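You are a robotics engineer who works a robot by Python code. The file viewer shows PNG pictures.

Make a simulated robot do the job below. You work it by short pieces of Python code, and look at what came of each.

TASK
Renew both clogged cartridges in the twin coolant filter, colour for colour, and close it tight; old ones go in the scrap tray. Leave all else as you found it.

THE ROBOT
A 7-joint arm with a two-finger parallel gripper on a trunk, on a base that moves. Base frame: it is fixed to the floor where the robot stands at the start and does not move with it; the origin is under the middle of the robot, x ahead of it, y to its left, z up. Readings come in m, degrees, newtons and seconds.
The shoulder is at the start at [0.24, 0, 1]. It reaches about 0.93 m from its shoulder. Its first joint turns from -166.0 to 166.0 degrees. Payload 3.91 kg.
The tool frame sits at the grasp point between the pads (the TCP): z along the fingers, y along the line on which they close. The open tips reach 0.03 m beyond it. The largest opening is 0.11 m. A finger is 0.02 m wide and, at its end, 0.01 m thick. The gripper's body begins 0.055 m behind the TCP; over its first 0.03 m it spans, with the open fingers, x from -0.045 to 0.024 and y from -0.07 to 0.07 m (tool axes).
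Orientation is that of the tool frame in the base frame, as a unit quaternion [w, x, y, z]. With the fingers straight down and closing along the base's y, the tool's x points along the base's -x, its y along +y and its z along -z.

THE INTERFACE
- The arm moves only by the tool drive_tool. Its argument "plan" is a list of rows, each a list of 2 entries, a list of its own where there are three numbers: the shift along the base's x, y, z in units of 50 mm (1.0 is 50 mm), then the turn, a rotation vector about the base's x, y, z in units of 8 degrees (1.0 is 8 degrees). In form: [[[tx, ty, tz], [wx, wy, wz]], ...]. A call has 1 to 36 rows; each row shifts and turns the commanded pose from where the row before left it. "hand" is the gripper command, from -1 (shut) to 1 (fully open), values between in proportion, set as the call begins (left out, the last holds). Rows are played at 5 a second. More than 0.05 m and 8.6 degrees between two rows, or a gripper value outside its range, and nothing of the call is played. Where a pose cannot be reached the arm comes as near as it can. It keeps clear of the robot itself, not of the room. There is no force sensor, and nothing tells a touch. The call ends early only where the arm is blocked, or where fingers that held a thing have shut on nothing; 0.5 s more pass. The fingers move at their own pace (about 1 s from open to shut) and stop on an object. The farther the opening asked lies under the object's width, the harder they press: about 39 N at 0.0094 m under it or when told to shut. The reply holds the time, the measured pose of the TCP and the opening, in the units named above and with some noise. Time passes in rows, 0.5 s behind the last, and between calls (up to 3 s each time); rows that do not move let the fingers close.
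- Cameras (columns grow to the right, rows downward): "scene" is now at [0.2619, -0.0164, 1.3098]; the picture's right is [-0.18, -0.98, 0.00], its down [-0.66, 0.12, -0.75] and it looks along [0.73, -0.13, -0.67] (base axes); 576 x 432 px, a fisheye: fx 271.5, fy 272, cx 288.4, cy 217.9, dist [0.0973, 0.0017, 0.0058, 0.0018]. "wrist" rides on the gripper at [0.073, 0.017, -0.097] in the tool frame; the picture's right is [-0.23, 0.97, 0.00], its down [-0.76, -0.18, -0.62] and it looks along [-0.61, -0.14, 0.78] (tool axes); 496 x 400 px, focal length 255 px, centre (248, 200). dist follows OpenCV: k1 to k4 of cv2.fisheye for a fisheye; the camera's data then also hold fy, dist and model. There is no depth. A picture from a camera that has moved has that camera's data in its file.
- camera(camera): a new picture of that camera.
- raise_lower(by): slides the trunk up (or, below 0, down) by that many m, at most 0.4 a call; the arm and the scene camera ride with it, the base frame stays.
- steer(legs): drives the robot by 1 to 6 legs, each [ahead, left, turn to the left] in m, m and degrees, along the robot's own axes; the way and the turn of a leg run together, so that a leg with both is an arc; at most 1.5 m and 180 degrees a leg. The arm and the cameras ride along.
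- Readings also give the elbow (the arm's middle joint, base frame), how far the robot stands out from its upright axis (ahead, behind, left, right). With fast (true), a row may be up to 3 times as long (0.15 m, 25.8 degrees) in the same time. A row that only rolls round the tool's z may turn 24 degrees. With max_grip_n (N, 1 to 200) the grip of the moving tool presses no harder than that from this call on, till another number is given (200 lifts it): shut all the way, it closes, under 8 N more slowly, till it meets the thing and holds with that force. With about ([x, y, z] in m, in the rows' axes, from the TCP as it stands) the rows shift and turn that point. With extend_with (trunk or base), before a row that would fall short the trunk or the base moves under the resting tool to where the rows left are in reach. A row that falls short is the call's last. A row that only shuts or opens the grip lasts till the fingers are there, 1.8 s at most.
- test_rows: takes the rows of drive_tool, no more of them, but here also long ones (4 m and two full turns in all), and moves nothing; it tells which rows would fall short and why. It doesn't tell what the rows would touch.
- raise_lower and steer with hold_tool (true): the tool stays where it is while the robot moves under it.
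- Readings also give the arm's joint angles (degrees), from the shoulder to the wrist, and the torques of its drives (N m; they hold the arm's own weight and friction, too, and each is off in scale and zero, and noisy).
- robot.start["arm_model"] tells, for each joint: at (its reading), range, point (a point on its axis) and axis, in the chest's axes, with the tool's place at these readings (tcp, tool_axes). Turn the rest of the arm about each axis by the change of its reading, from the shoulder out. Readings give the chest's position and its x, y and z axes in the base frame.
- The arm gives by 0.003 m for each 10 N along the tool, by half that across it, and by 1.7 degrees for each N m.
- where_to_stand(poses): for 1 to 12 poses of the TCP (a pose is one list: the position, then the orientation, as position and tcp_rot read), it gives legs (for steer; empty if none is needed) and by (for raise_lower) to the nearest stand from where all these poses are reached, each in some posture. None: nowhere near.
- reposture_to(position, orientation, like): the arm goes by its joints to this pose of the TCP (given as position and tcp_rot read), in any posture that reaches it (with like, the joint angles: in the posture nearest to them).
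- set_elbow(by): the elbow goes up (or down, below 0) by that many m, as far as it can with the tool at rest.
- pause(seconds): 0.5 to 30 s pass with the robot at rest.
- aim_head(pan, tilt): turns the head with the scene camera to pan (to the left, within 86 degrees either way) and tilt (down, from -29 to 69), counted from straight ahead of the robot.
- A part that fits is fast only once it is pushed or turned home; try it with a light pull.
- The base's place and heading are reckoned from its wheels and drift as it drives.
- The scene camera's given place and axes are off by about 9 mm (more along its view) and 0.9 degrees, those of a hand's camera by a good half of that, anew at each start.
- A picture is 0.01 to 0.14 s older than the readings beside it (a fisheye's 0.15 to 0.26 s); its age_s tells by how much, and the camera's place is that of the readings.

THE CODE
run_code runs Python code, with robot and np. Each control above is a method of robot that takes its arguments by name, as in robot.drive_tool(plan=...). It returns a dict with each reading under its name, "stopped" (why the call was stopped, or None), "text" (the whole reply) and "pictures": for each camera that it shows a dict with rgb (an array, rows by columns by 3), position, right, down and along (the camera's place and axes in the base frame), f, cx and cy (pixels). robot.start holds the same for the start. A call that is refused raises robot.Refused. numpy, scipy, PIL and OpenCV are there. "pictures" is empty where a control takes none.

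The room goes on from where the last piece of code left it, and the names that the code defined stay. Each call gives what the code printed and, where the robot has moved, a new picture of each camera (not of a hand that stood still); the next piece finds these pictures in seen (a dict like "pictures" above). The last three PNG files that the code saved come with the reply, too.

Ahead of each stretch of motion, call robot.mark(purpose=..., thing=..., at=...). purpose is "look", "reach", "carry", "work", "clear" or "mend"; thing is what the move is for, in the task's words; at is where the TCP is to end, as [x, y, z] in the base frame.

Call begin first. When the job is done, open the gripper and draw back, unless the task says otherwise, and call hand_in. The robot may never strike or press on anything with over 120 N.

Request:
begin()

```text
The code runs in /workdir/runs/start0.
t: 0.0
position: [0.2916, -0.3771, 1.1116]
tcp_rot: [0.0, 0.0, 1.0, -0.001]
grip_width: 0.1101
joint angles: [19.8, 117.1, 58.9, 105.0, 53.7, 109.0, 41.3]
joint torques: [0.04, 11.9, -6.12, -2.92, 0.02, 0.07, -0.03]
elbow: [0.523, -0.1341, 1.1809]
trunk travel left (down, up): [-0.515, 0.168]
robot x, y, heading: [0.0022, 0.0001, 0.1]
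stands out: [0.597, 0.34, 0.34, 0.445]
chest position: [0.1398, 0.0001, 1.0007]
chest axes: [[1.0, 0.0, 0.0], [0.0, 1.0, 0.0], [0.0, 0.0, 1.0]]
head pan, tilt: [-10.1, 41.8]
at 0 s; pictures: scene, wrist
```

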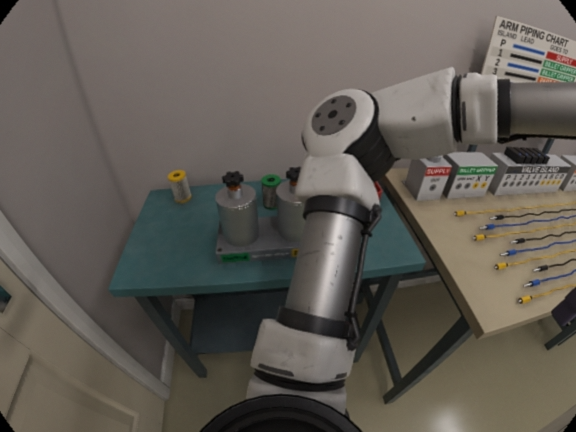

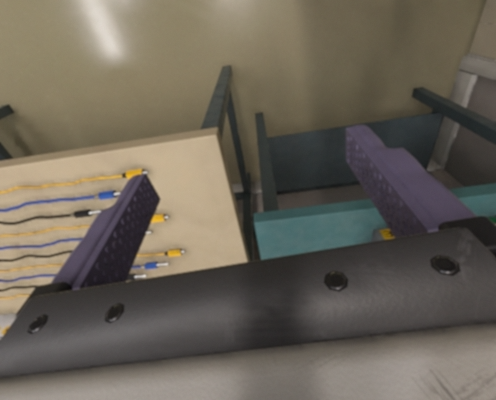

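```python
import cv2, json
from PIL import Image
s=robot.start
for k,v in s.items():
    if k not in('pictures',): print(k, v)
for c,p in s['pictures'].items():
    print(c,{k:v for k,v in p.items() if k!='rgb'})
def crop(p,box,z,name):
    im=Image.fromarray(p['rgb']).crop(box)
    im=im.resize((int(im.width*z),int(im.height*z)),Image.BICUBIC); im.save(name)
p=robot.camera(camera='scene')['pictures']['scene']
crop(p,(130,140,430,310),4.5,'a.png')
```

```text
stopped None
text t: 0.0
position: [0.2916, -0.3771, 1.1116]
tcp_rot: [0.0, 0.0, 1.0, -0.001]
grip_width: 0.1101
joint angles: [19.8, 117.1, 58.9, 105.0, 53.7, 109.0, 41.3]
joint torques: [0.04, 11.9, -6.12, -2.92, 0.02, 0.07, -0.03]
elbow: [0.523, -0.1341, 1.1809]
trunk travel left (down, up): [-0.515, 0.168]
robot x, y, heading: [0.0022, 0.0001, 0.1]
stands out: [0.597, 0.34, 0.34, 0.445]
chest position: [0.1398, 0.0001, 1.0007]
chest axes: [[1.0, 0.0, 0.0], [0.0, 1.0, 0.0], [0.0, 0.0, 1.0]]
head pan, tilt: [-10.1, 41.8]
t 0.0
position [0.2916, -0.3771, 1.1116]
tcp_rot [0.0, 0.0, 1.0, -0.001]
grip_width 0.1101
joint angles [19.8, 117.1, 58.9, 105.0, 53.7, 109.0, 41.3]
joint torques [0.04, 11.9, -6.12, -2.92, 0.02, 0.07, -0.03]
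elbow [0.523, -0.1341, 1.1809]
trunk travel left (down, up) [-0.515, 0.168]
robot x, y, heading [0.0022, 0.0001, 0.1]
stands out [0.597, 0.34, 0.34, 0.445]
chest position [0.1398, 0.0001, 1.0007]
chest axes [[1.0, 0.0, 0.0], [0.0, 1.0, 0.0], [0.0, 0.0, 1.0]]
head pan, tilt [-10.1, 41.8]
arm_model {'at': [19.8, 117.12, 58.94, 105.04, 53.73, 108.96, 41.25], 'range': [[-164.0, 164.0], [-66.0, 124.0], [-147.0, 147.0], [2.0, 147.0], [-164.0, 164.0], [-115.0, 115.0], [-172.0, 172.0]], 'point': [[0.1, 0.0, 0.1], [0.1, 0.0, 0.0], [0.1904, -0.0326, 0.0492], [0.3834, -0.1342, 0.1803], [0.3254, -0.2229, 0.2375], [0.1512, -0.3754, 0.3171], [0.1512, -0.3754, 0.2471]], 'axis': [[0.0, 0.0, -1.0], [-0.3388, -0.9409, 0.0], [0.8375, -0.3015, 0.4558], [0.1925, -0.6177, -0.7624], [-0.7113, -0.6232, 0.3253], [0.659, -0.7522, -0.0001], [-0.0003, -0.0002, -1.0]], 'slides': [False, False, False, False, False, False, False], 'tcp': [0.1512, -0.3755, 0.1121], 'tool_axes': [[-1.0, 0.0006, 0.0003], [0.0006, 1.0, -0.0002], [-0.0003, -0.0002, -1.0]]}
scene {'position': array([ 0.2619, -0.0164,  1.3098]), 'right': array([-0.1756, -0.9845,  0.    ]), 'down': array([-0.6556,  0.1169, -0.746 ]), 'along': array([ 0.7344, -0.131 , -0.666 ]), 'f': 271.5, 'cx': 288.4, 'cy': 217.9, 'fy': 272.0, 'dist': array([0.0973, 0.0017, 0.0058, 0.0018]), 'model': 'fisheye', 'age_s': 0.164}
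wrist {'position': array([ 0.2179, -0.359 ,  1.2091]), 'right': array([ 2.287e-01,  9.735e-01, -4.000e-04]), 'down': array([ 0.7617, -0.1786,  0.6228]), 'along': array([ 0.6063, -0.1428, -0.7823]), 'f': 254.7, 'cx': 248.0, 'cy': 200.0, 'age_s': 0.026}
at 0 s; pictures: a.png
```

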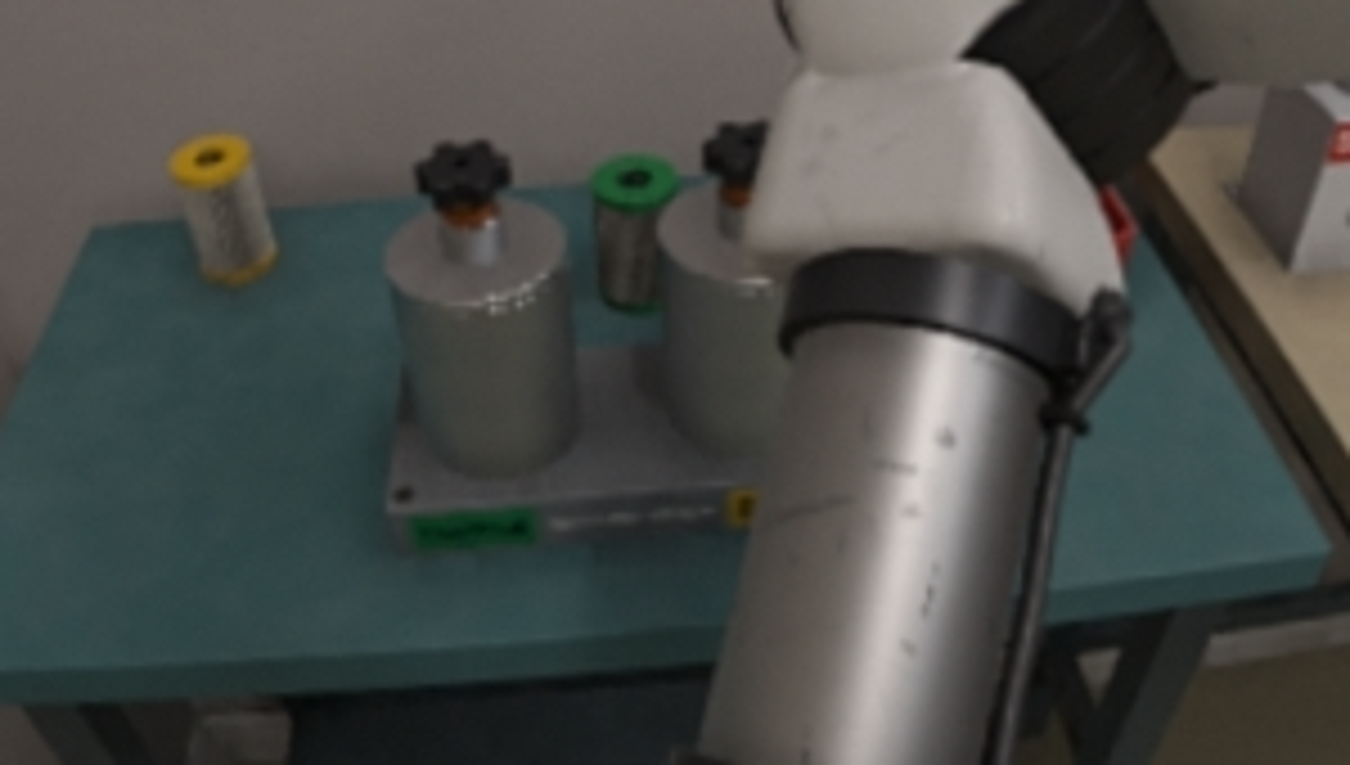

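```python
from scipy.spatial.transform import Rotation as Rot
np.set_printoptions(precision=4,suppress=True)
def avg(cam,n=8):
    ps=[robot.camera(camera=cam)['pictures'][cam] for _ in range(n)]
    p=dict(ps[-1]); p['rgb']=np.mean([q['rgb'].astype(float) for q in ps],0).round().astype(np.uint8)
    for k in('position','right','down','along'): p[k]=np.mean([q[k] for q in ps],0)
    return p
def Rc(p): return np.array([p['right'],p['down'],p['along']]).T
def ray(p,u,v):
    if p.get('model')=='fisheye':
        K=np.array([[p['f'],0,p['cx']],[0,p['fy'],p['cy']],[0,0,1]])
        x,y=cv2.fisheye.undistortPoints(np.array([[[u,v]]],float),K,np.array(p['dist']))[0,0]
    else: x,y=(u-p['cx'])/p['f'],(v-p['cy'])/p['f']
    d=Rc(p)@np.array([x,y,1]); return d/np.linalg.norm(d)
def proj(p,P):
    P=np.atleast_2d(P); c=(P-p['position'])@Rc(p)
    if p.get('model')=='fisheye':
        r=np.hypot(c[:,0],c[:,1]); th=np.arctan2(r,c[:,2]); k=p['dist']
        td=th*(1+k[0]*th**2+k[1]*th**4+k[2]*th**6+k[3]*th**8)
        return np.stack([p['cx']+p['f']*td*c[:,0]/(r+1e-12),p['cy']+p['fy']*td*c[:,1]/(r+1e-12)],1)
    return np.stack([p['cx']+p['f']*c[:,0]/c[:,2],p['cy']+p['f']*c[:,1]/c[:,2]],1)
def onz(p,u,v,z):
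    d=ray(p,u,v); return p['position']+d*(z-p['position'][2])/d[2]
def tri(obs):
    A=np.zeros((3,3));b=np.zeros(3)
    for p,u,v in obs:
        d=ray(p,u,v);M=np.eye(3)-np.outer(d,d);A+=M;b+=M@p['position']
    X=np.linalg.solve(A,b); return X,[ (proj(p,X)[0]-[u,v]).round(1) for p,u,v in obs]
def show(p,box,z,name,pts=None,gamma=0.8,grid=True,step=10):
    x0,y0,x1,y1=box
    im=p['rgb'][y0:y1,x0:x1]
    im=(255*(im/255.)**gamma).astype(np.uint8)
    im=cv2.resize(im,None,fx=z,fy=z,interpolation=cv2.INTER_CUBIC)
    f=lambda u,v:(int(round((u-x0+.5)*z-.5)),int(round((v-y0+.5)*z-.5)))
    if grid:
        for u in range(-(-x0//step)*step,x1,step):
            a=f(u,y0)[0]; cv2.line(im,(a,0),(a,8),(255,255,0),1); cv2.putText(im,str(u),(a-12,20),0,0.38,(255,255,0),1)
        for v in range(-(-y0//step)*step,y1,step):
            a=f(x0,v)[1]; cv2.line(im,(0,a),(8,a),(255,255,0),1); cv2.putText(im,str(v),(10,a+4),0,0.38,(255,255,0),1)
    if pts is not None:
        for u,v in proj(p,pts):
            if abs(u)<2000 and abs(v)<2000: cv2.circle(im,f(u,v),1,(255,0,255),-1)
    Image.fromarray(im).save(name)
S0=avg('scene',12); W0=avg('wrist',6)
show(S0,(160,160,320,270),8,'a.png')
show(W0,(200,50,496,280),4,'b.png',step=20)
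show(S0,(80,130,480,410),3,'c.png',step=20)
```

```text
at 0 s; pictures: a.png, b.png, c.png
```

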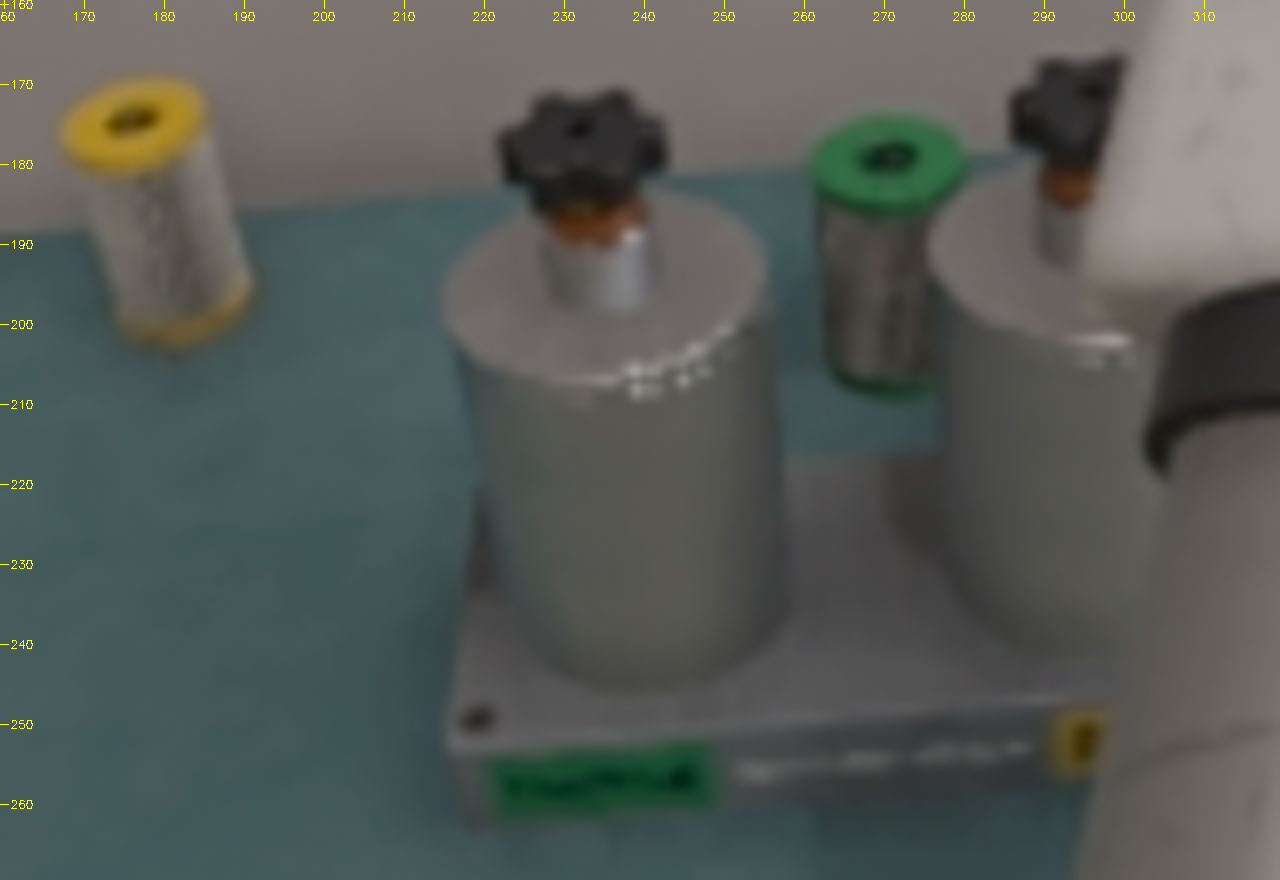

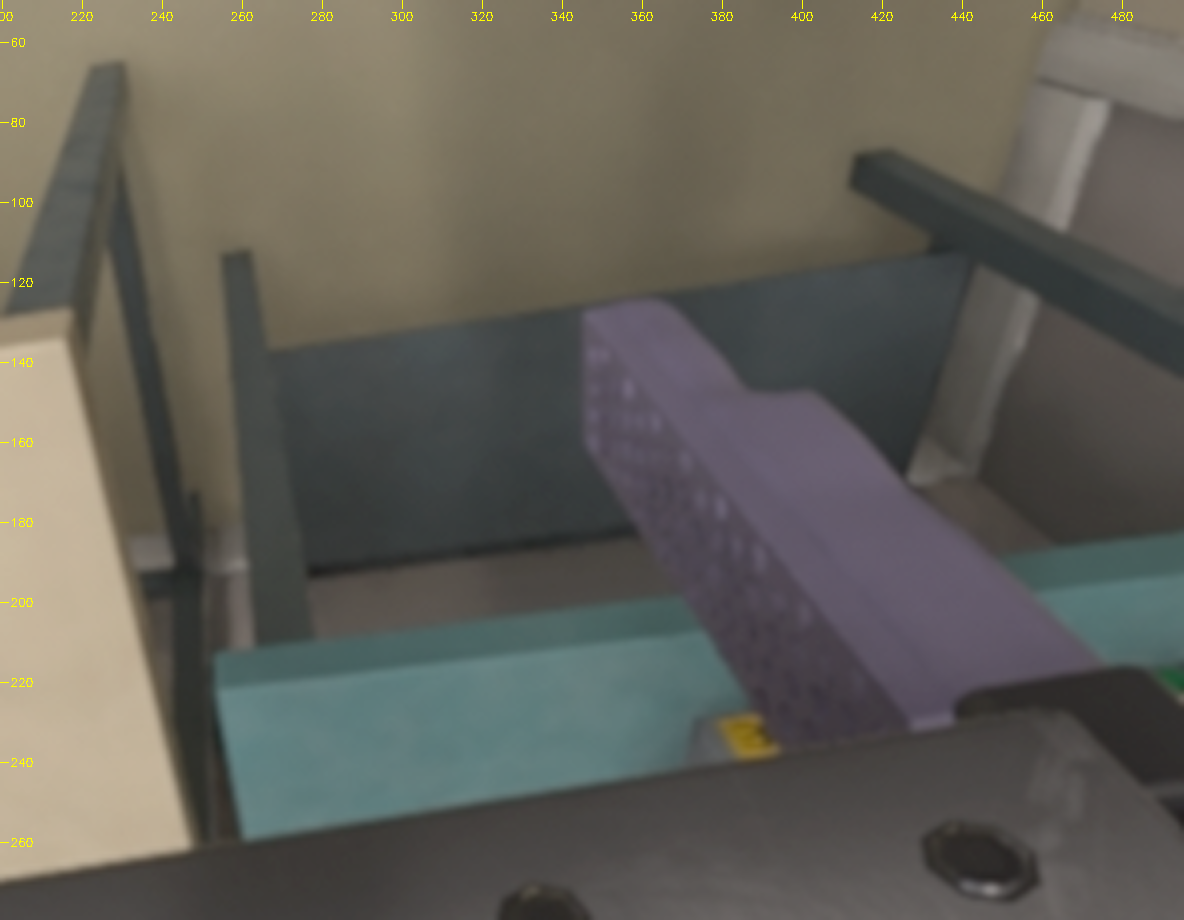

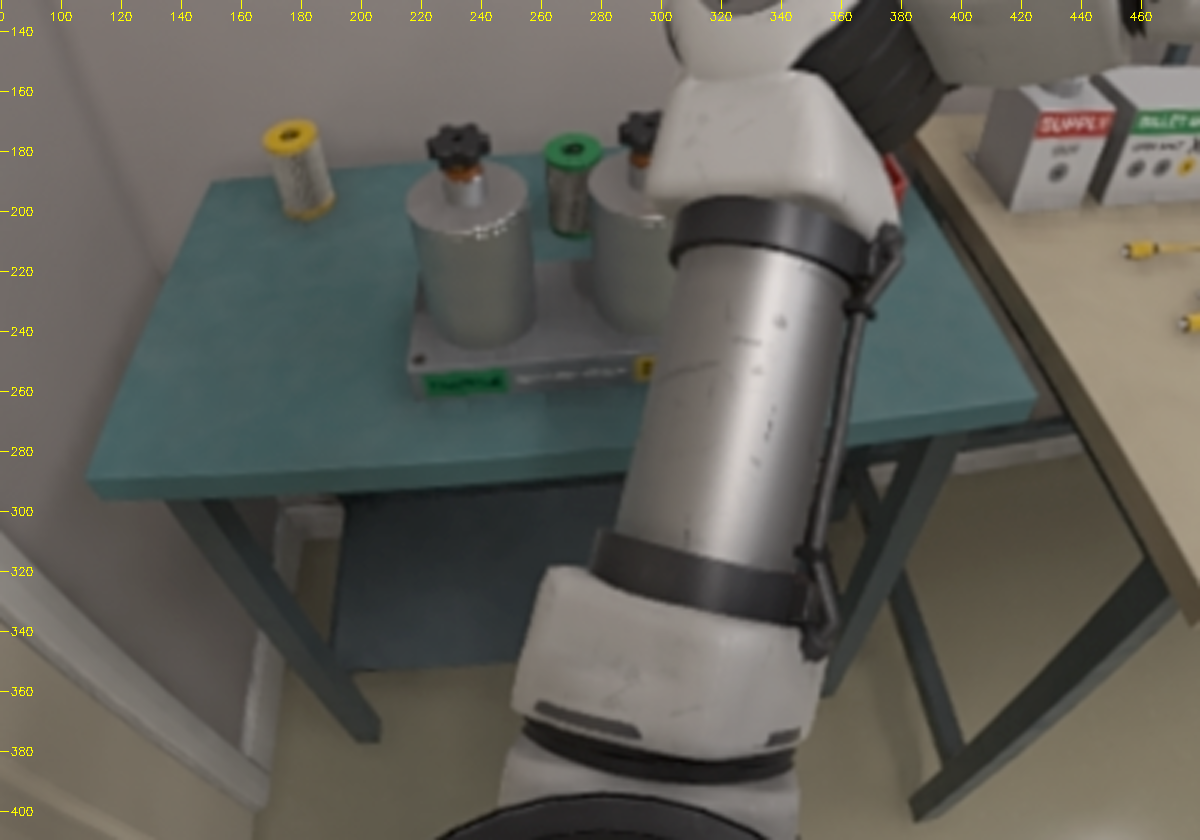

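```python
X,e=tri([(S0,424.5,262),(W0,254,221.5)]);print(X,e)
print(tri([(S0,423,268),(W0,253.5,213)]))
print('leg',tri([(S0,199,377),(W0,422,87)]),onz(S0,199,377,0),onz(W0,422,87,0))
for zt in (X[2],):
    for n,uv in dict(FL=(109,289),BL=(150,190),FR=(424.5,262),B=(285,179),Y=(182.5,197.5),G=(271,204),baseFL=(216.5,263)).items(): print(n,onz(S0,*uv,zt))
    for z in (0.15,0.17,0.19,0.21):
        print(z,onz(S0,232.3,176.5,zt+z),onz(S0,296,171,zt+z))
    print(onz(S0,240,233,zt+.03))
```

```text
[ 0.6084 -0.4369  0.7869] [array([ 0. , -0.2]), array([ 0. , -0.2])]
(array([ 0.6023, -0.4365,  0.767 ]), [array([-0. ,  0.4]), array([-0.1,  0.5])])
leg (array([ 0.6949,  0.3339, -0.0085]), [array([ 0.4, -2.3]), array([ 0.8, -2.6])]) [0.6812 0.3337 0.    ] [0.7027 0.3278 0.    ]
FL [0.6575 0.3625 0.7869]
BL [1.0692 0.3349 0.7869]
FR [ 0.6079 -0.4365  0.7869]
B [ 1.0394 -0.1431  0.7869]
Y [0.9988 0.2063 0.7869]
G [ 0.911  -0.0779  0.7869]
baseFL [0.7044 0.0863 0.7869]
0.15 [0.8529 0.0226 0.9369] [ 0.8482 -0.1409  0.9369]
0.17 [0.8212 0.0205 0.9569] [ 0.8167 -0.1342  0.9569]
0.19 [0.7895 0.0184 0.9769] [ 0.7853 -0.1275  0.9769]
0.21 [0.7578 0.0163 0.9969] [ 0.7539 -0.1209  0.9969]
[0.7698 0.0202 0.8169]
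at 0 s; pictures: none, as the robot has not moved
```

```python
from scipy.optimize import least_squares
AM=robot.start['arm_model']
def fk(q,chest=np.array([0.1398,0,1.0007])):
    R=np.eye(3);t=np.zeros(3);pts=[]
    for i in range(7):
        p=np.array(AM['point'][i]);a=np.array(AM['axis'][i]);a=a/np.linalg.norm(a)
        pts.append(R@p+t+chest)
        Ri=Rot.from_rotvec(a*np.radians(q[i]-AM['at'][i])).as_matrix()
        t=R@(p-Ri@p)+t;R=R@Ri
    return R@np.array(AM['tcp'])+t+chest,R@np.array(AM['tool_axes']).T,np.array(pts)
RD=np.diag([-1.,1,-1])
def Rd(yaw=0,pitch=0): return Rot.from_euler('z',yaw,degrees=True).as_matrix()@Rot.from_euler('y',pitch,degrees=True).as_matrix()@RD
def quat(R): q=Rot.from_matrix(R).as_quat(); return [float(q[3]),*map(float,q[:3])]
lo,hi=np.array(AM['range']).T
def ik(P,R,q0,chest,ez=None):
    def f(q):
        p,r,pts=fk(q,chest)
        return np.r_[(p-P)*1000,Rot.from_matrix(r@R.T).as_rotvec()*300,(q-q0)*0.002,0 if ez is None else (pts[3][2]-ez)*50]
    o=least_squares(f,np.clip(q0,lo+.1,hi-.1),bounds=(lo,hi)); return o.x,np.abs(o.fun[:6]).max()
poses=[[0.77,0.02,0.98],[0.765,-0.122,0.98],[0.77,0.02,1.15],[1.0,0.206,0.86],[1.0,0.206,1.0],[0.91,-0.08,0.86],[0.92,-0.35,0.86],[0.72,0.22,0.81]]
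print(robot.where_to_stand(poses=[p+quat(Rd()) for p in poses])['text'])
q0=np.array(AM['at'])
for dx,dz in((0.12,0.0),(0.12,0.12),(0.15,0.15)):
    ch=np.array([0.1398+dx,0,1.0007+dz]);print(dx,dz)
    for P in poses:
        q,e=ik(np.array(P),Rd(),q0,ch,ez=1.2);print(P,q.round(0),round(e,1),fk(q,ch)[2][3])
print(onz(S0,478,338,0.787),onz(W0,216,134,0.787),tri([(S0,482,333),(W0,216,134)]), onz(S0,386,403,0))
```

```text
legs: [[0.225, 0.0, 0.0]]
by: 0.1
0.12 0.0
[0.77, 0.02, 0.98] [-68. 123.  81. 114.  57.  85. 133.] 0.0 [0.5043 0.265  1.2   ]
[0.765, -0.122, 0.98] [-47. 123.  82. 112.  57.  85. 114.] 0.0 [0.5906 0.1946 1.2   ]
[0.77, 0.02, 1.15] [-61. 121.  61.  94.  54. 112. 131.] 0.0 [0.5343 0.2464 1.2   ]
[1.0, 0.206, 0.86] [-44. 103. 103.  54.  72.  87. 172.] 1.0 [0.6373 0.2207 1.0723]
[1.0, 0.206, 1.0] [-41. 104.  79.  47.  88. 107. 172.] 8.2 [0.6436 0.2045 1.0925]
[0.91, -0.08, 0.86] [-30. 124. 119.  90.  52.  67. 137.] 0.0 [0.6413 0.1286 1.1879]
[0.92, -0.35, 0.86] [ 17. 121. 147.  58.  30.  70. 134.] 0.1 [ 0.6653 -0.1109  1.1595]
[0.72, 0.22, 0.81] [-86. 124. 110. 120.  66.  58. 159.] 0.0 [0.4154 0.302  1.1919]
0.12 0.12
[0.77, 0.02, 0.98] [-64. 102.  87. 121.  78.  86. 123.] 0.0 [0.5433 0.3015 1.2   ]
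[0.765, -0.122, 0.98] [-44. 102.  87. 119.  78.  86. 105.] 0.0 [0.6385 0.2165 1.2   ]
[0.77, 0.02, 1.15] [-58. 100.  61. 110.  69. 114. 121.] 0.0 [0.5733 0.281  1.2   ]
[1.0, 0.206, 0.86] [-43.  95. 111.  54.  73.  76. 172.] 0.5 [0.6459 0.2205 1.1406]
[1.0, 0.206, 1.0] [-44. 100.  95.  52.  79.  92. 172.] 0.2 [0.639  0.2214 1.1829]
[0.91, -0.08, 0.86] [-32. 105. 114.  90.  74.  66. 129.] 0.0 [0.6747 0.1593 1.2   ]
[0.92, -0.35, 0.86] [ 12. 107. 136.  58.  48.  64. 127.] 0.0 [ 0.699  -0.0974  1.1999]
[0.72, 0.22, 0.81] [-83. 105. 118. 117.  88.  59. 150.] 0.0 [0.4353 0.3447 1.2   ]
0.15 0.15
[0.77, 0.02, 0.98] [-67.  98.  88. 127.  83.  87. 120.] 0.0 [0.5609 0.3148 1.2   ]
[0.765, -0.122, 0.98] [-45.  98.  88. 125.  83.  87. 100.] 0.0 [0.6678 0.2261 1.2   ]
[0.77, 0.02, 1.15] [-60.  95.  60. 118.  70. 114. 117.] 0.0 [0.5933 0.2949 1.2   ]
[1.0, 0.206, 0.86] [-44. 101. 125.  63.  62.  65. 171.] 0.0 [0.6652 0.2292 1.1999]
[1.0, 0.206, 1.0] [-51.  98.  94.  65.  81.  90. 167.] 0.0 [0.6417 0.2549 1.2   ]
[0.91, -0.08, 0.86] [-36. 100. 112.  96.  82.  67. 123.] 0.0 [0.6991 0.181  1.2   ]
[0.92, -0.35, 0.86] [  6. 101. 123.  66.  65.  66. 117.] 0.0 [ 0.7421 -0.0654  1.1999]
[0.72, 0.22, 0.81] [-87. 101. 119. 120.  96.  60. 148.] 0.0 [0.4399 0.3548 1.2   ]
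[ 0.3815 -0.4558  0.787 ] [ 0.388  -0.4569  0.787 ] (array([ 0.3812, -0.4524,  0.8092]), [array([0.1, 1. ]), array([0. , 1.3])]) [ 0.4094 -0.4857  0.    ]
at 0 s; pictures: scene, wrist
```

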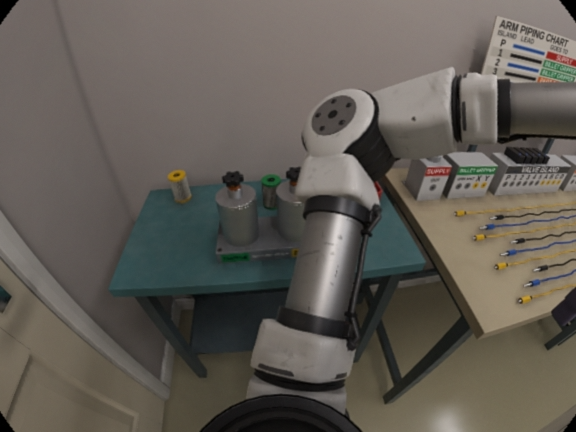

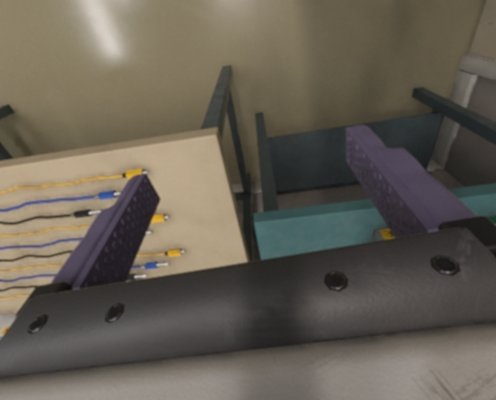

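```python
print('left wall',onz(S0,168,399,0),onz(S0,180,312,0))
robot.mark(purpose='reach',thing='twin coolant filter',at=[0.44,-0.377,1.26])
r=robot.raise_lower(by=0.15);print(r['stopped'])
S1=avg('scene',8)
r=robot.steer(legs=[[0.15,0,0]]);print(r['stopped'])
r=robot.aim_head(pan=-5,tilt=54);print(r['text'])
S2=avg('scene',8)
show(S2,(100,100,480,340),3.4,'a.png',step=20)
```

```text
left wall [0.5876 0.4815 0.    ] [1.0494 0.4468 0.    ]
None
None
t: 5.4
position: [0.4398, -0.3763, 1.261]
tcp_rot: [0.0, 0.002, 1.0, 0.0]
grip_width: 0.1101
joint angles: [19.8, 117.2, 59.0, 105.0, 53.7, 108.9, 41.3]
joint torques: [0.02, 11.94, -6.08, -2.98, 0.0, 0.09, -0.04]
elbow: [0.6735, -0.1381, 1.33]
trunk travel left (down, up): [-0.664, 0.018]
robot x, y, heading: [0.1493, 0.0004, 0.0]
stands out: [0.597, 0.34, 0.34, 0.446]
chest position: [0.2903, -0.0011, 1.1499]
chest axes: [[1.0, -0.0022, 0.0], [0.0022, 1.0, 0.0], [0.0, 0.0, 1.0]]
head pan, tilt: [-5.0, 54.0]
at 5 s; pictures: scene, wrist, a.png
```

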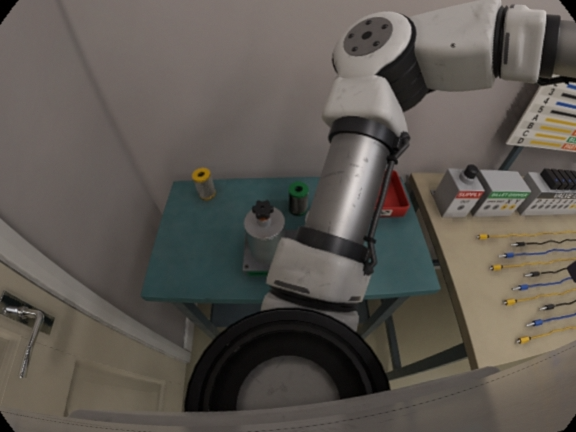

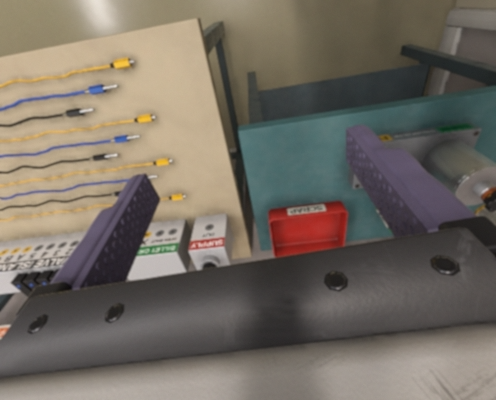

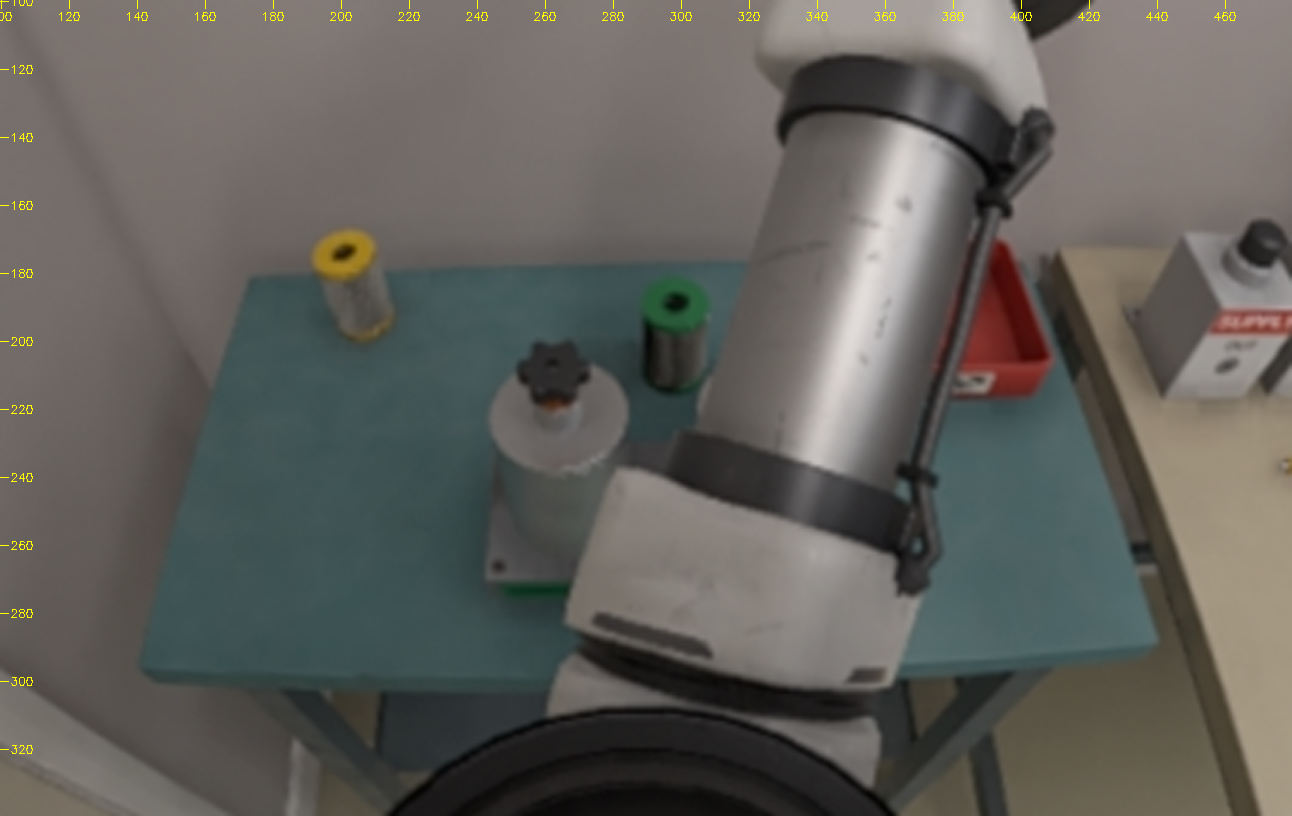

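```python
W2=avg('wrist',6)
print('knobA',tri([(S0,232.2,175.8),(S2,262.2,206.3)]))
print('Y',tri([(S0,176.2,174.6),(S2,201,174)]))
print('G',tri([(S0,270.6,179.2),(S2,298.5,188.5)]))
print('screw',tri([(S0,219.2,249.4),(S2,246.2,266.2)]))
ST={}
def state(r=None):
    if r is None: r=robot.camera(camera='wrist')
    if 'position' in r:
        w,x,y,z=r['tcp_rot']; ST['p']=np.array(r['position']); ST['R']=Rot.from_quat([x,y,z,w]).as_matrix(); ST['r']=r
    return ST['p'],ST['R']
rr=robot.camera(camera='wrist');print(rr['text'])
state(r)
CMD={'p':ST['p'].copy(),'R':ST['R'].copy()}
def rows_to(p0,R0,p1,R1,step=0.045,ang=8.0,n=None):
    d=np.array(p1)-p0; w=np.degrees(Rot.from_matrix(R1@R0.T).as_rotvec())
    if n is None: n=max(1,int(np.ceil(max(np.linalg.norm(d)/step,np.linalg.norm(w)/ang)-1e-6)))
    return [[(d/n/0.05).tolist(),(w/n/8).tolist()] for _ in range(n)]
def plan(wps,p=None,R=None):
    if p is None: p,R=ST['p'],ST['R']
    rows=[]
    for w in wps:
        P=np.array(w[0],float);R1=w[1] if w[1] is not None else R
        rows+=rows_to(p,R,P,R1,step=w[2] if len(w)>2 else 0.045);p,R=P,R1
    return rows
def yaw_of(R): M=R@RD.T; return np.degrees(np.arctan2(M[1,0],M[0,0]))
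def brief(r):
    p,R=state(r);print('t',r['t'],'p',p,'yaw %.1f'%yaw_of(R),'z',R[:,2],'w',r['grip_width'],'stop',r['stopped'],'\n   q',r['joint angles'],'tq',r['joint torques'],'elb',r['elbow'])
def go(wps,**kw):
    r=robot.drive_tool(plan=plan(wps),**kw);brief(r);return r
print(robot.test_rows(plan=plan([([0.68,-0.06,1.08],Rd(0))]))['text'])
show(W2,(230,80,496,270),5,'a.png',step=20)
```

```text
knobA (array([0.7522, 0.0154, 1.0022]), [array([ 0.2, -0. ]), array([-0.2,  0. ])])
Y (array([0.9898, 0.2018, 0.8814]), [array([0.1, 0. ]), array([-0.1,  0. ])])
G (array([ 0.8993, -0.0799,  0.8854]), [array([ 0.2, -0. ]), array([-0.2,  0. ])])
screw (array([0.6981, 0.0693, 0.8417]), [array([ 0.1, -0. ]), array([-0.1,  0. ])])
taken
every row is in reach
at 5 s; pictures: scene, wrist, a.png
```

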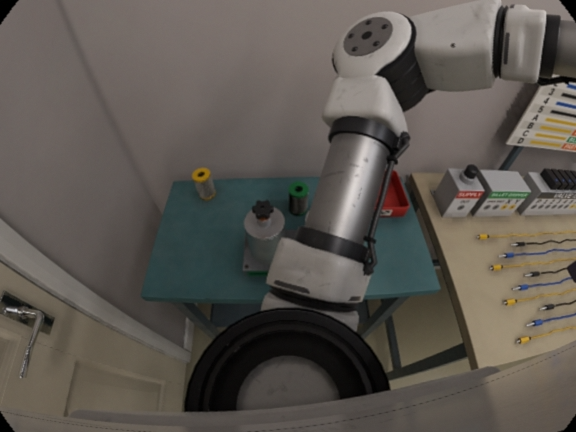

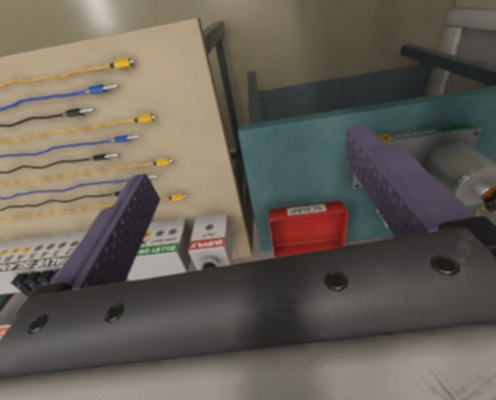

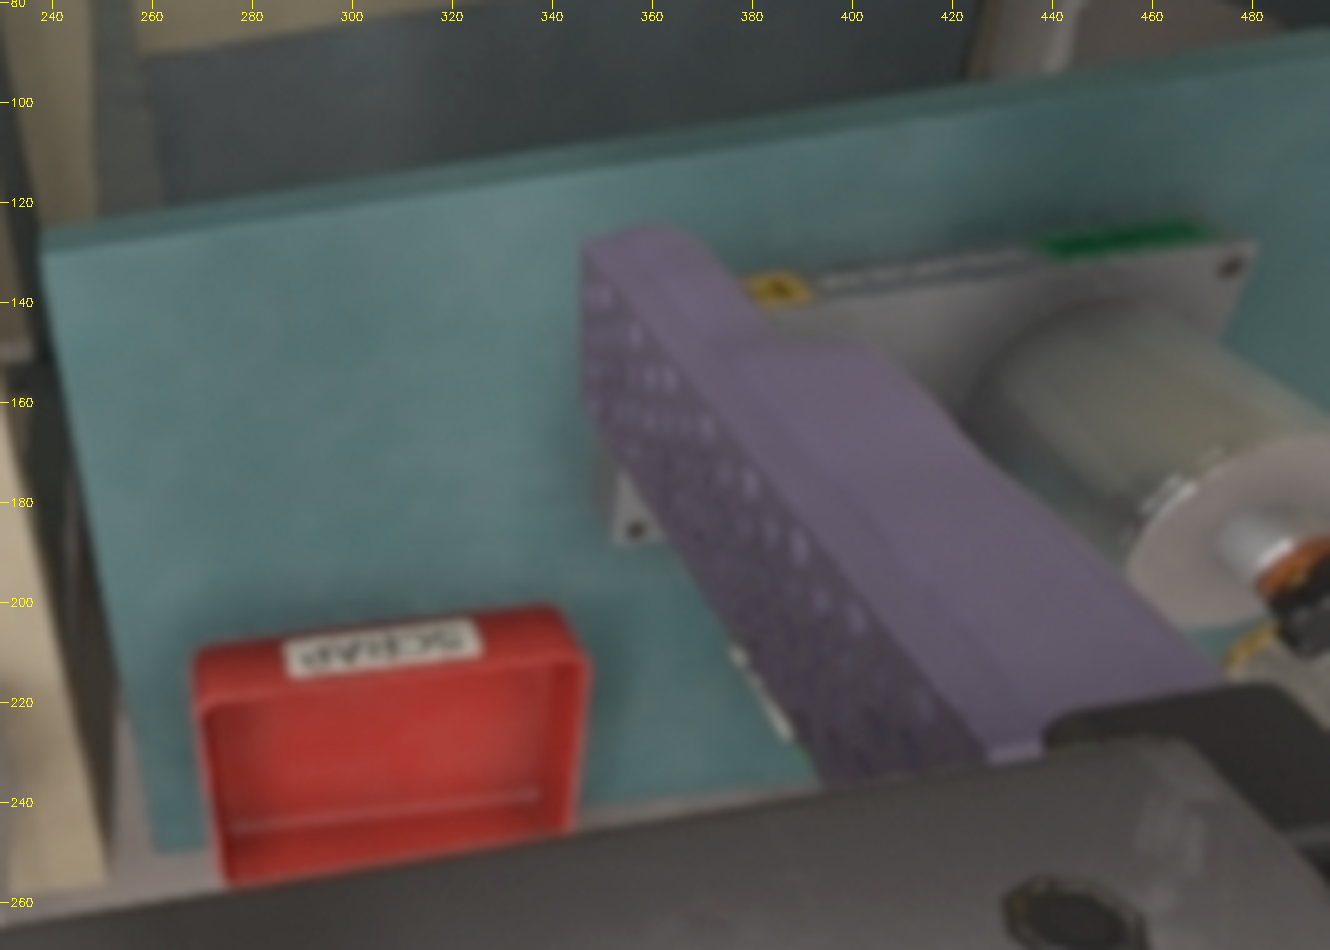

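```python
robot.mark(purpose='reach',thing='filter knob (green side)',at=[0.67,-0.07,1.09])
r=go([([0.67,-0.07,1.09],Rd(0))])
W3=avg('wrist',8);S3=avg('scene',8)
show(W3,(100,0,440,260),4,'a.png',step=20)
show(S3,(130,130,450,320),4,'b.png',step=20)
```

```text
t 7.9 p [ 0.6712 -0.0697  1.0883] yaw -0.2 z [-0.002  0.    -1.   ] w 0.1101 stop None 
   q [-57.7, 99.8, 65.3, 138.1, 64.7, 98.5, 95.6] tq [0.28, 11.41, -5.92, -1.85, -0.04, 0.19, -0.06] elb [0.6072, 0.2752, 1.2254]
at 8 s; pictures: scene, wrist, a.png, b.png
```

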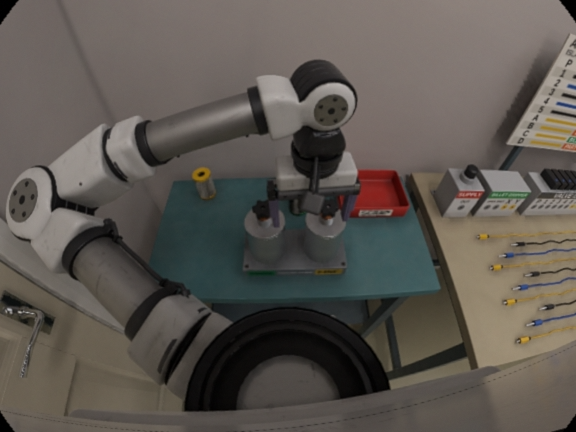

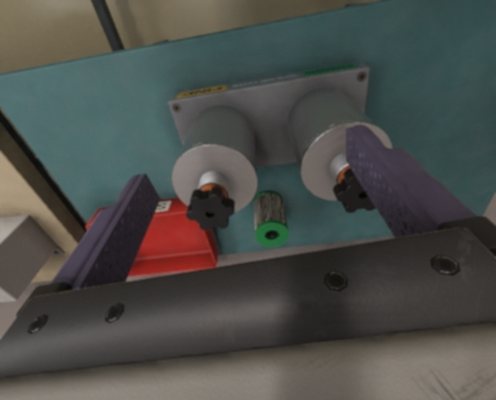

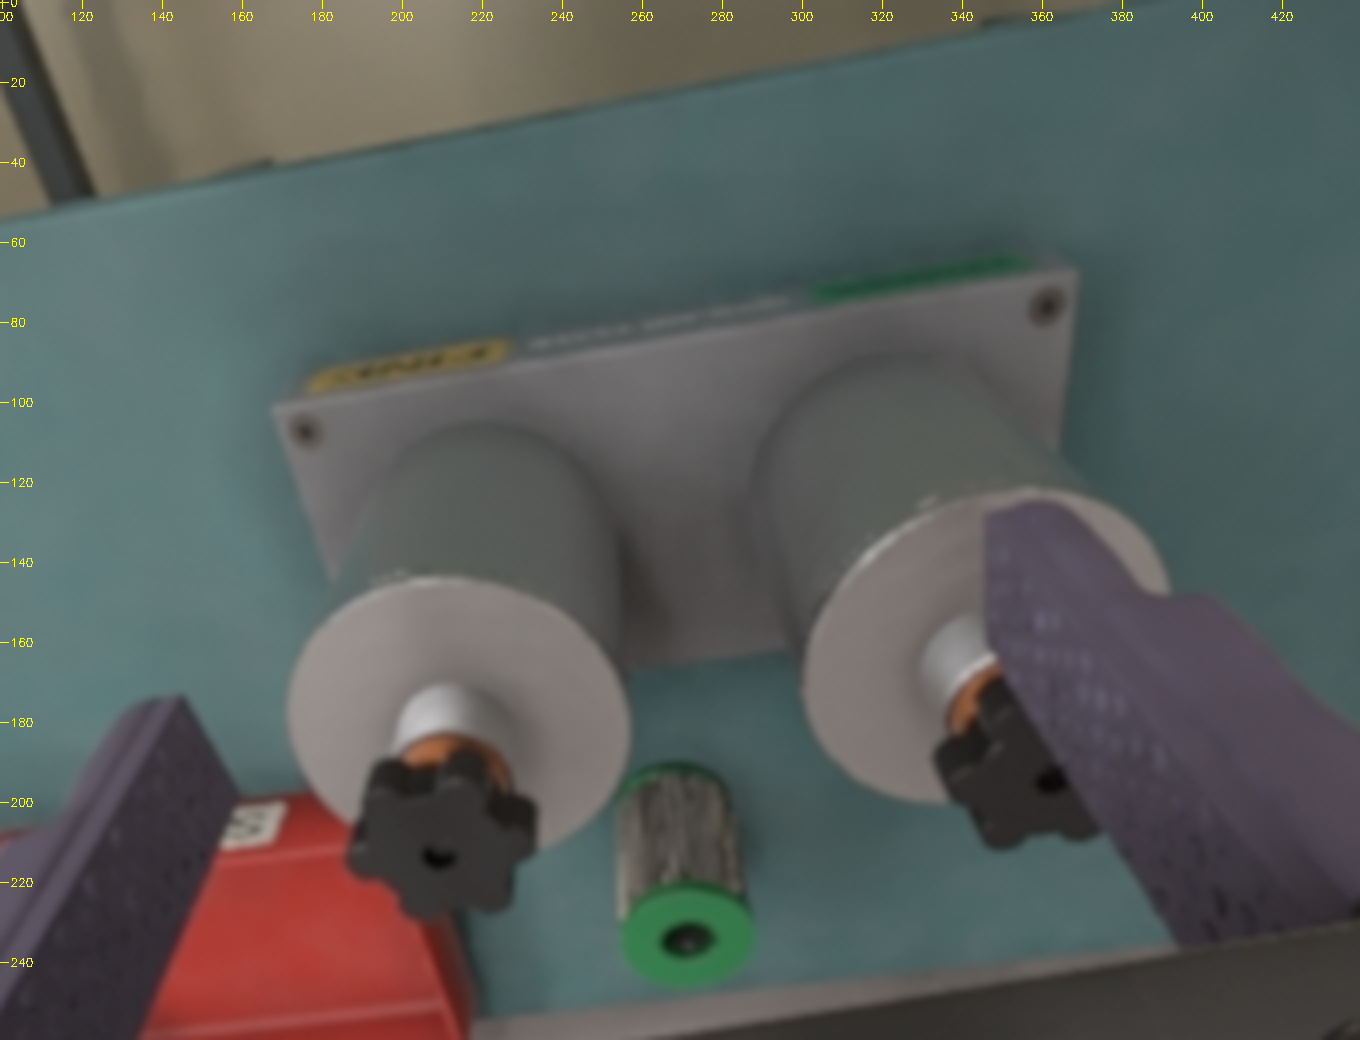

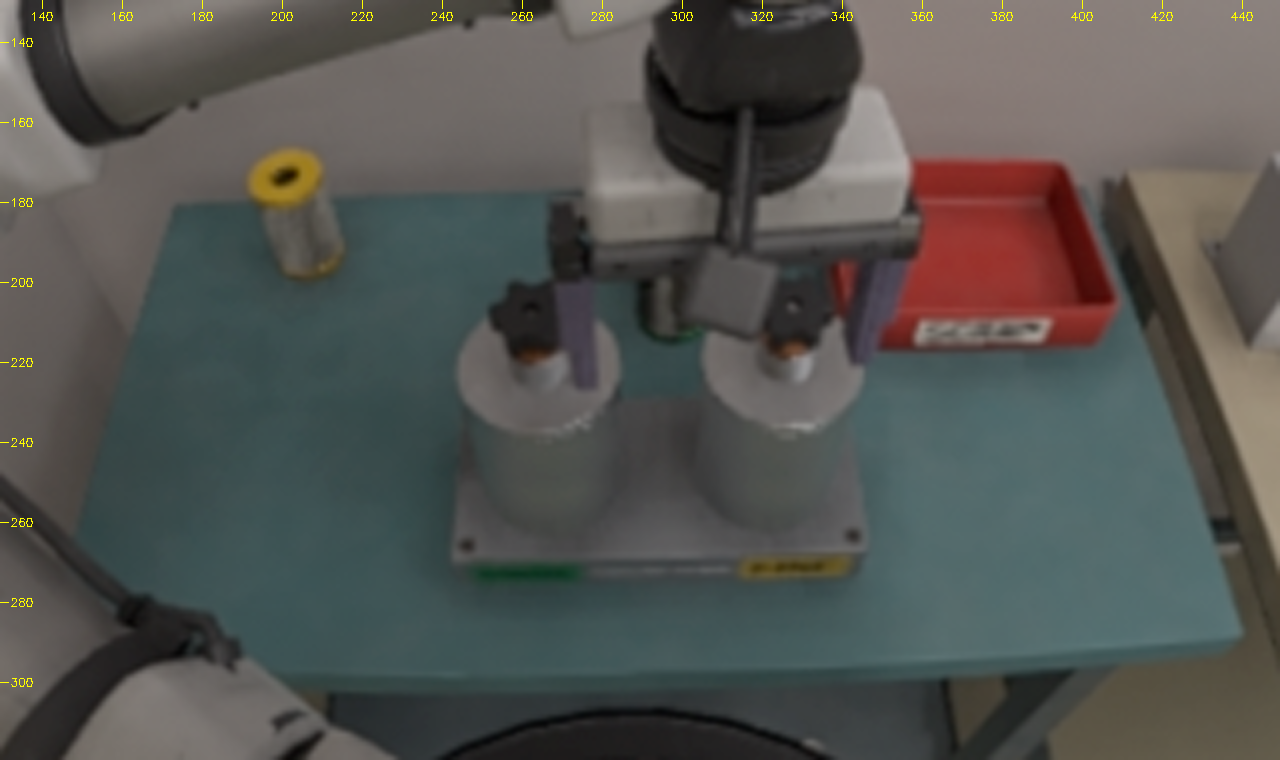

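```python
ps=[robot.camera(camera='wrist') for _ in range(6)]
print([k for k in ps[0]])
print(np.array([np.r_[q['pictures']['wrist']['position'],q['pictures']['wrist']['along']] for q in ps]))
# nominal camera in tool from start
w=robot.start['pictures']['wrist'];p0=np.array(robot.start['position']);a=robot.start['tcp_rot'];R0=Rot.from_quat([*a[1:],a[0]]).as_matrix()
print(R0.T@(w['position']-p0),R0.T@Rc(w))
print(ST['R'].T@(W3['position']-ST['p']),ST['R'].T@Rc(W3))
tips=np.array([[x,y,z] for x in(-.01,.01) for y in(-.065,-.055,.055,.065) for z in(.03,0)])
show(W3,(90,100,410,260),4.5,'a.png',pts=ST['p']+tips@ST['R'].T,step=20)
show(W3,(160,130,300,255),9,'b.png',gamma=0.6)
```

```text
['stopped', 'text', 'taken', 'pictures']
[[ 0.5985 -0.0529  1.185   0.605  -0.144  -0.7831]
 [ 0.5985 -0.0529  1.185   0.605  -0.144  -0.7831]
 [ 0.5985 -0.0529  1.185   0.605  -0.144  -0.7831]
 [ 0.5985 -0.0529  1.185   0.605  -0.144  -0.7831]
 [ 0.5985 -0.0529  1.185   0.605  -0.144  -0.7831]
 [ 0.5985 -0.0529  1.185   0.605  -0.144  -0.7831]]
[ 0.0737  0.0179 -0.0975] [[-0.2287 -0.7617 -0.6063]
 [ 0.9735 -0.1798 -0.1412]
 [-0.0015 -0.6224  0.7826]]
[ 0.073   0.0165 -0.0966] [[-0.2269 -0.7615 -0.6071]
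 [ 0.9738 -0.1775 -0.1416]
 [ 0.     -0.6234  0.7819]]
at 8 s; pictures: a.png, b.png
```

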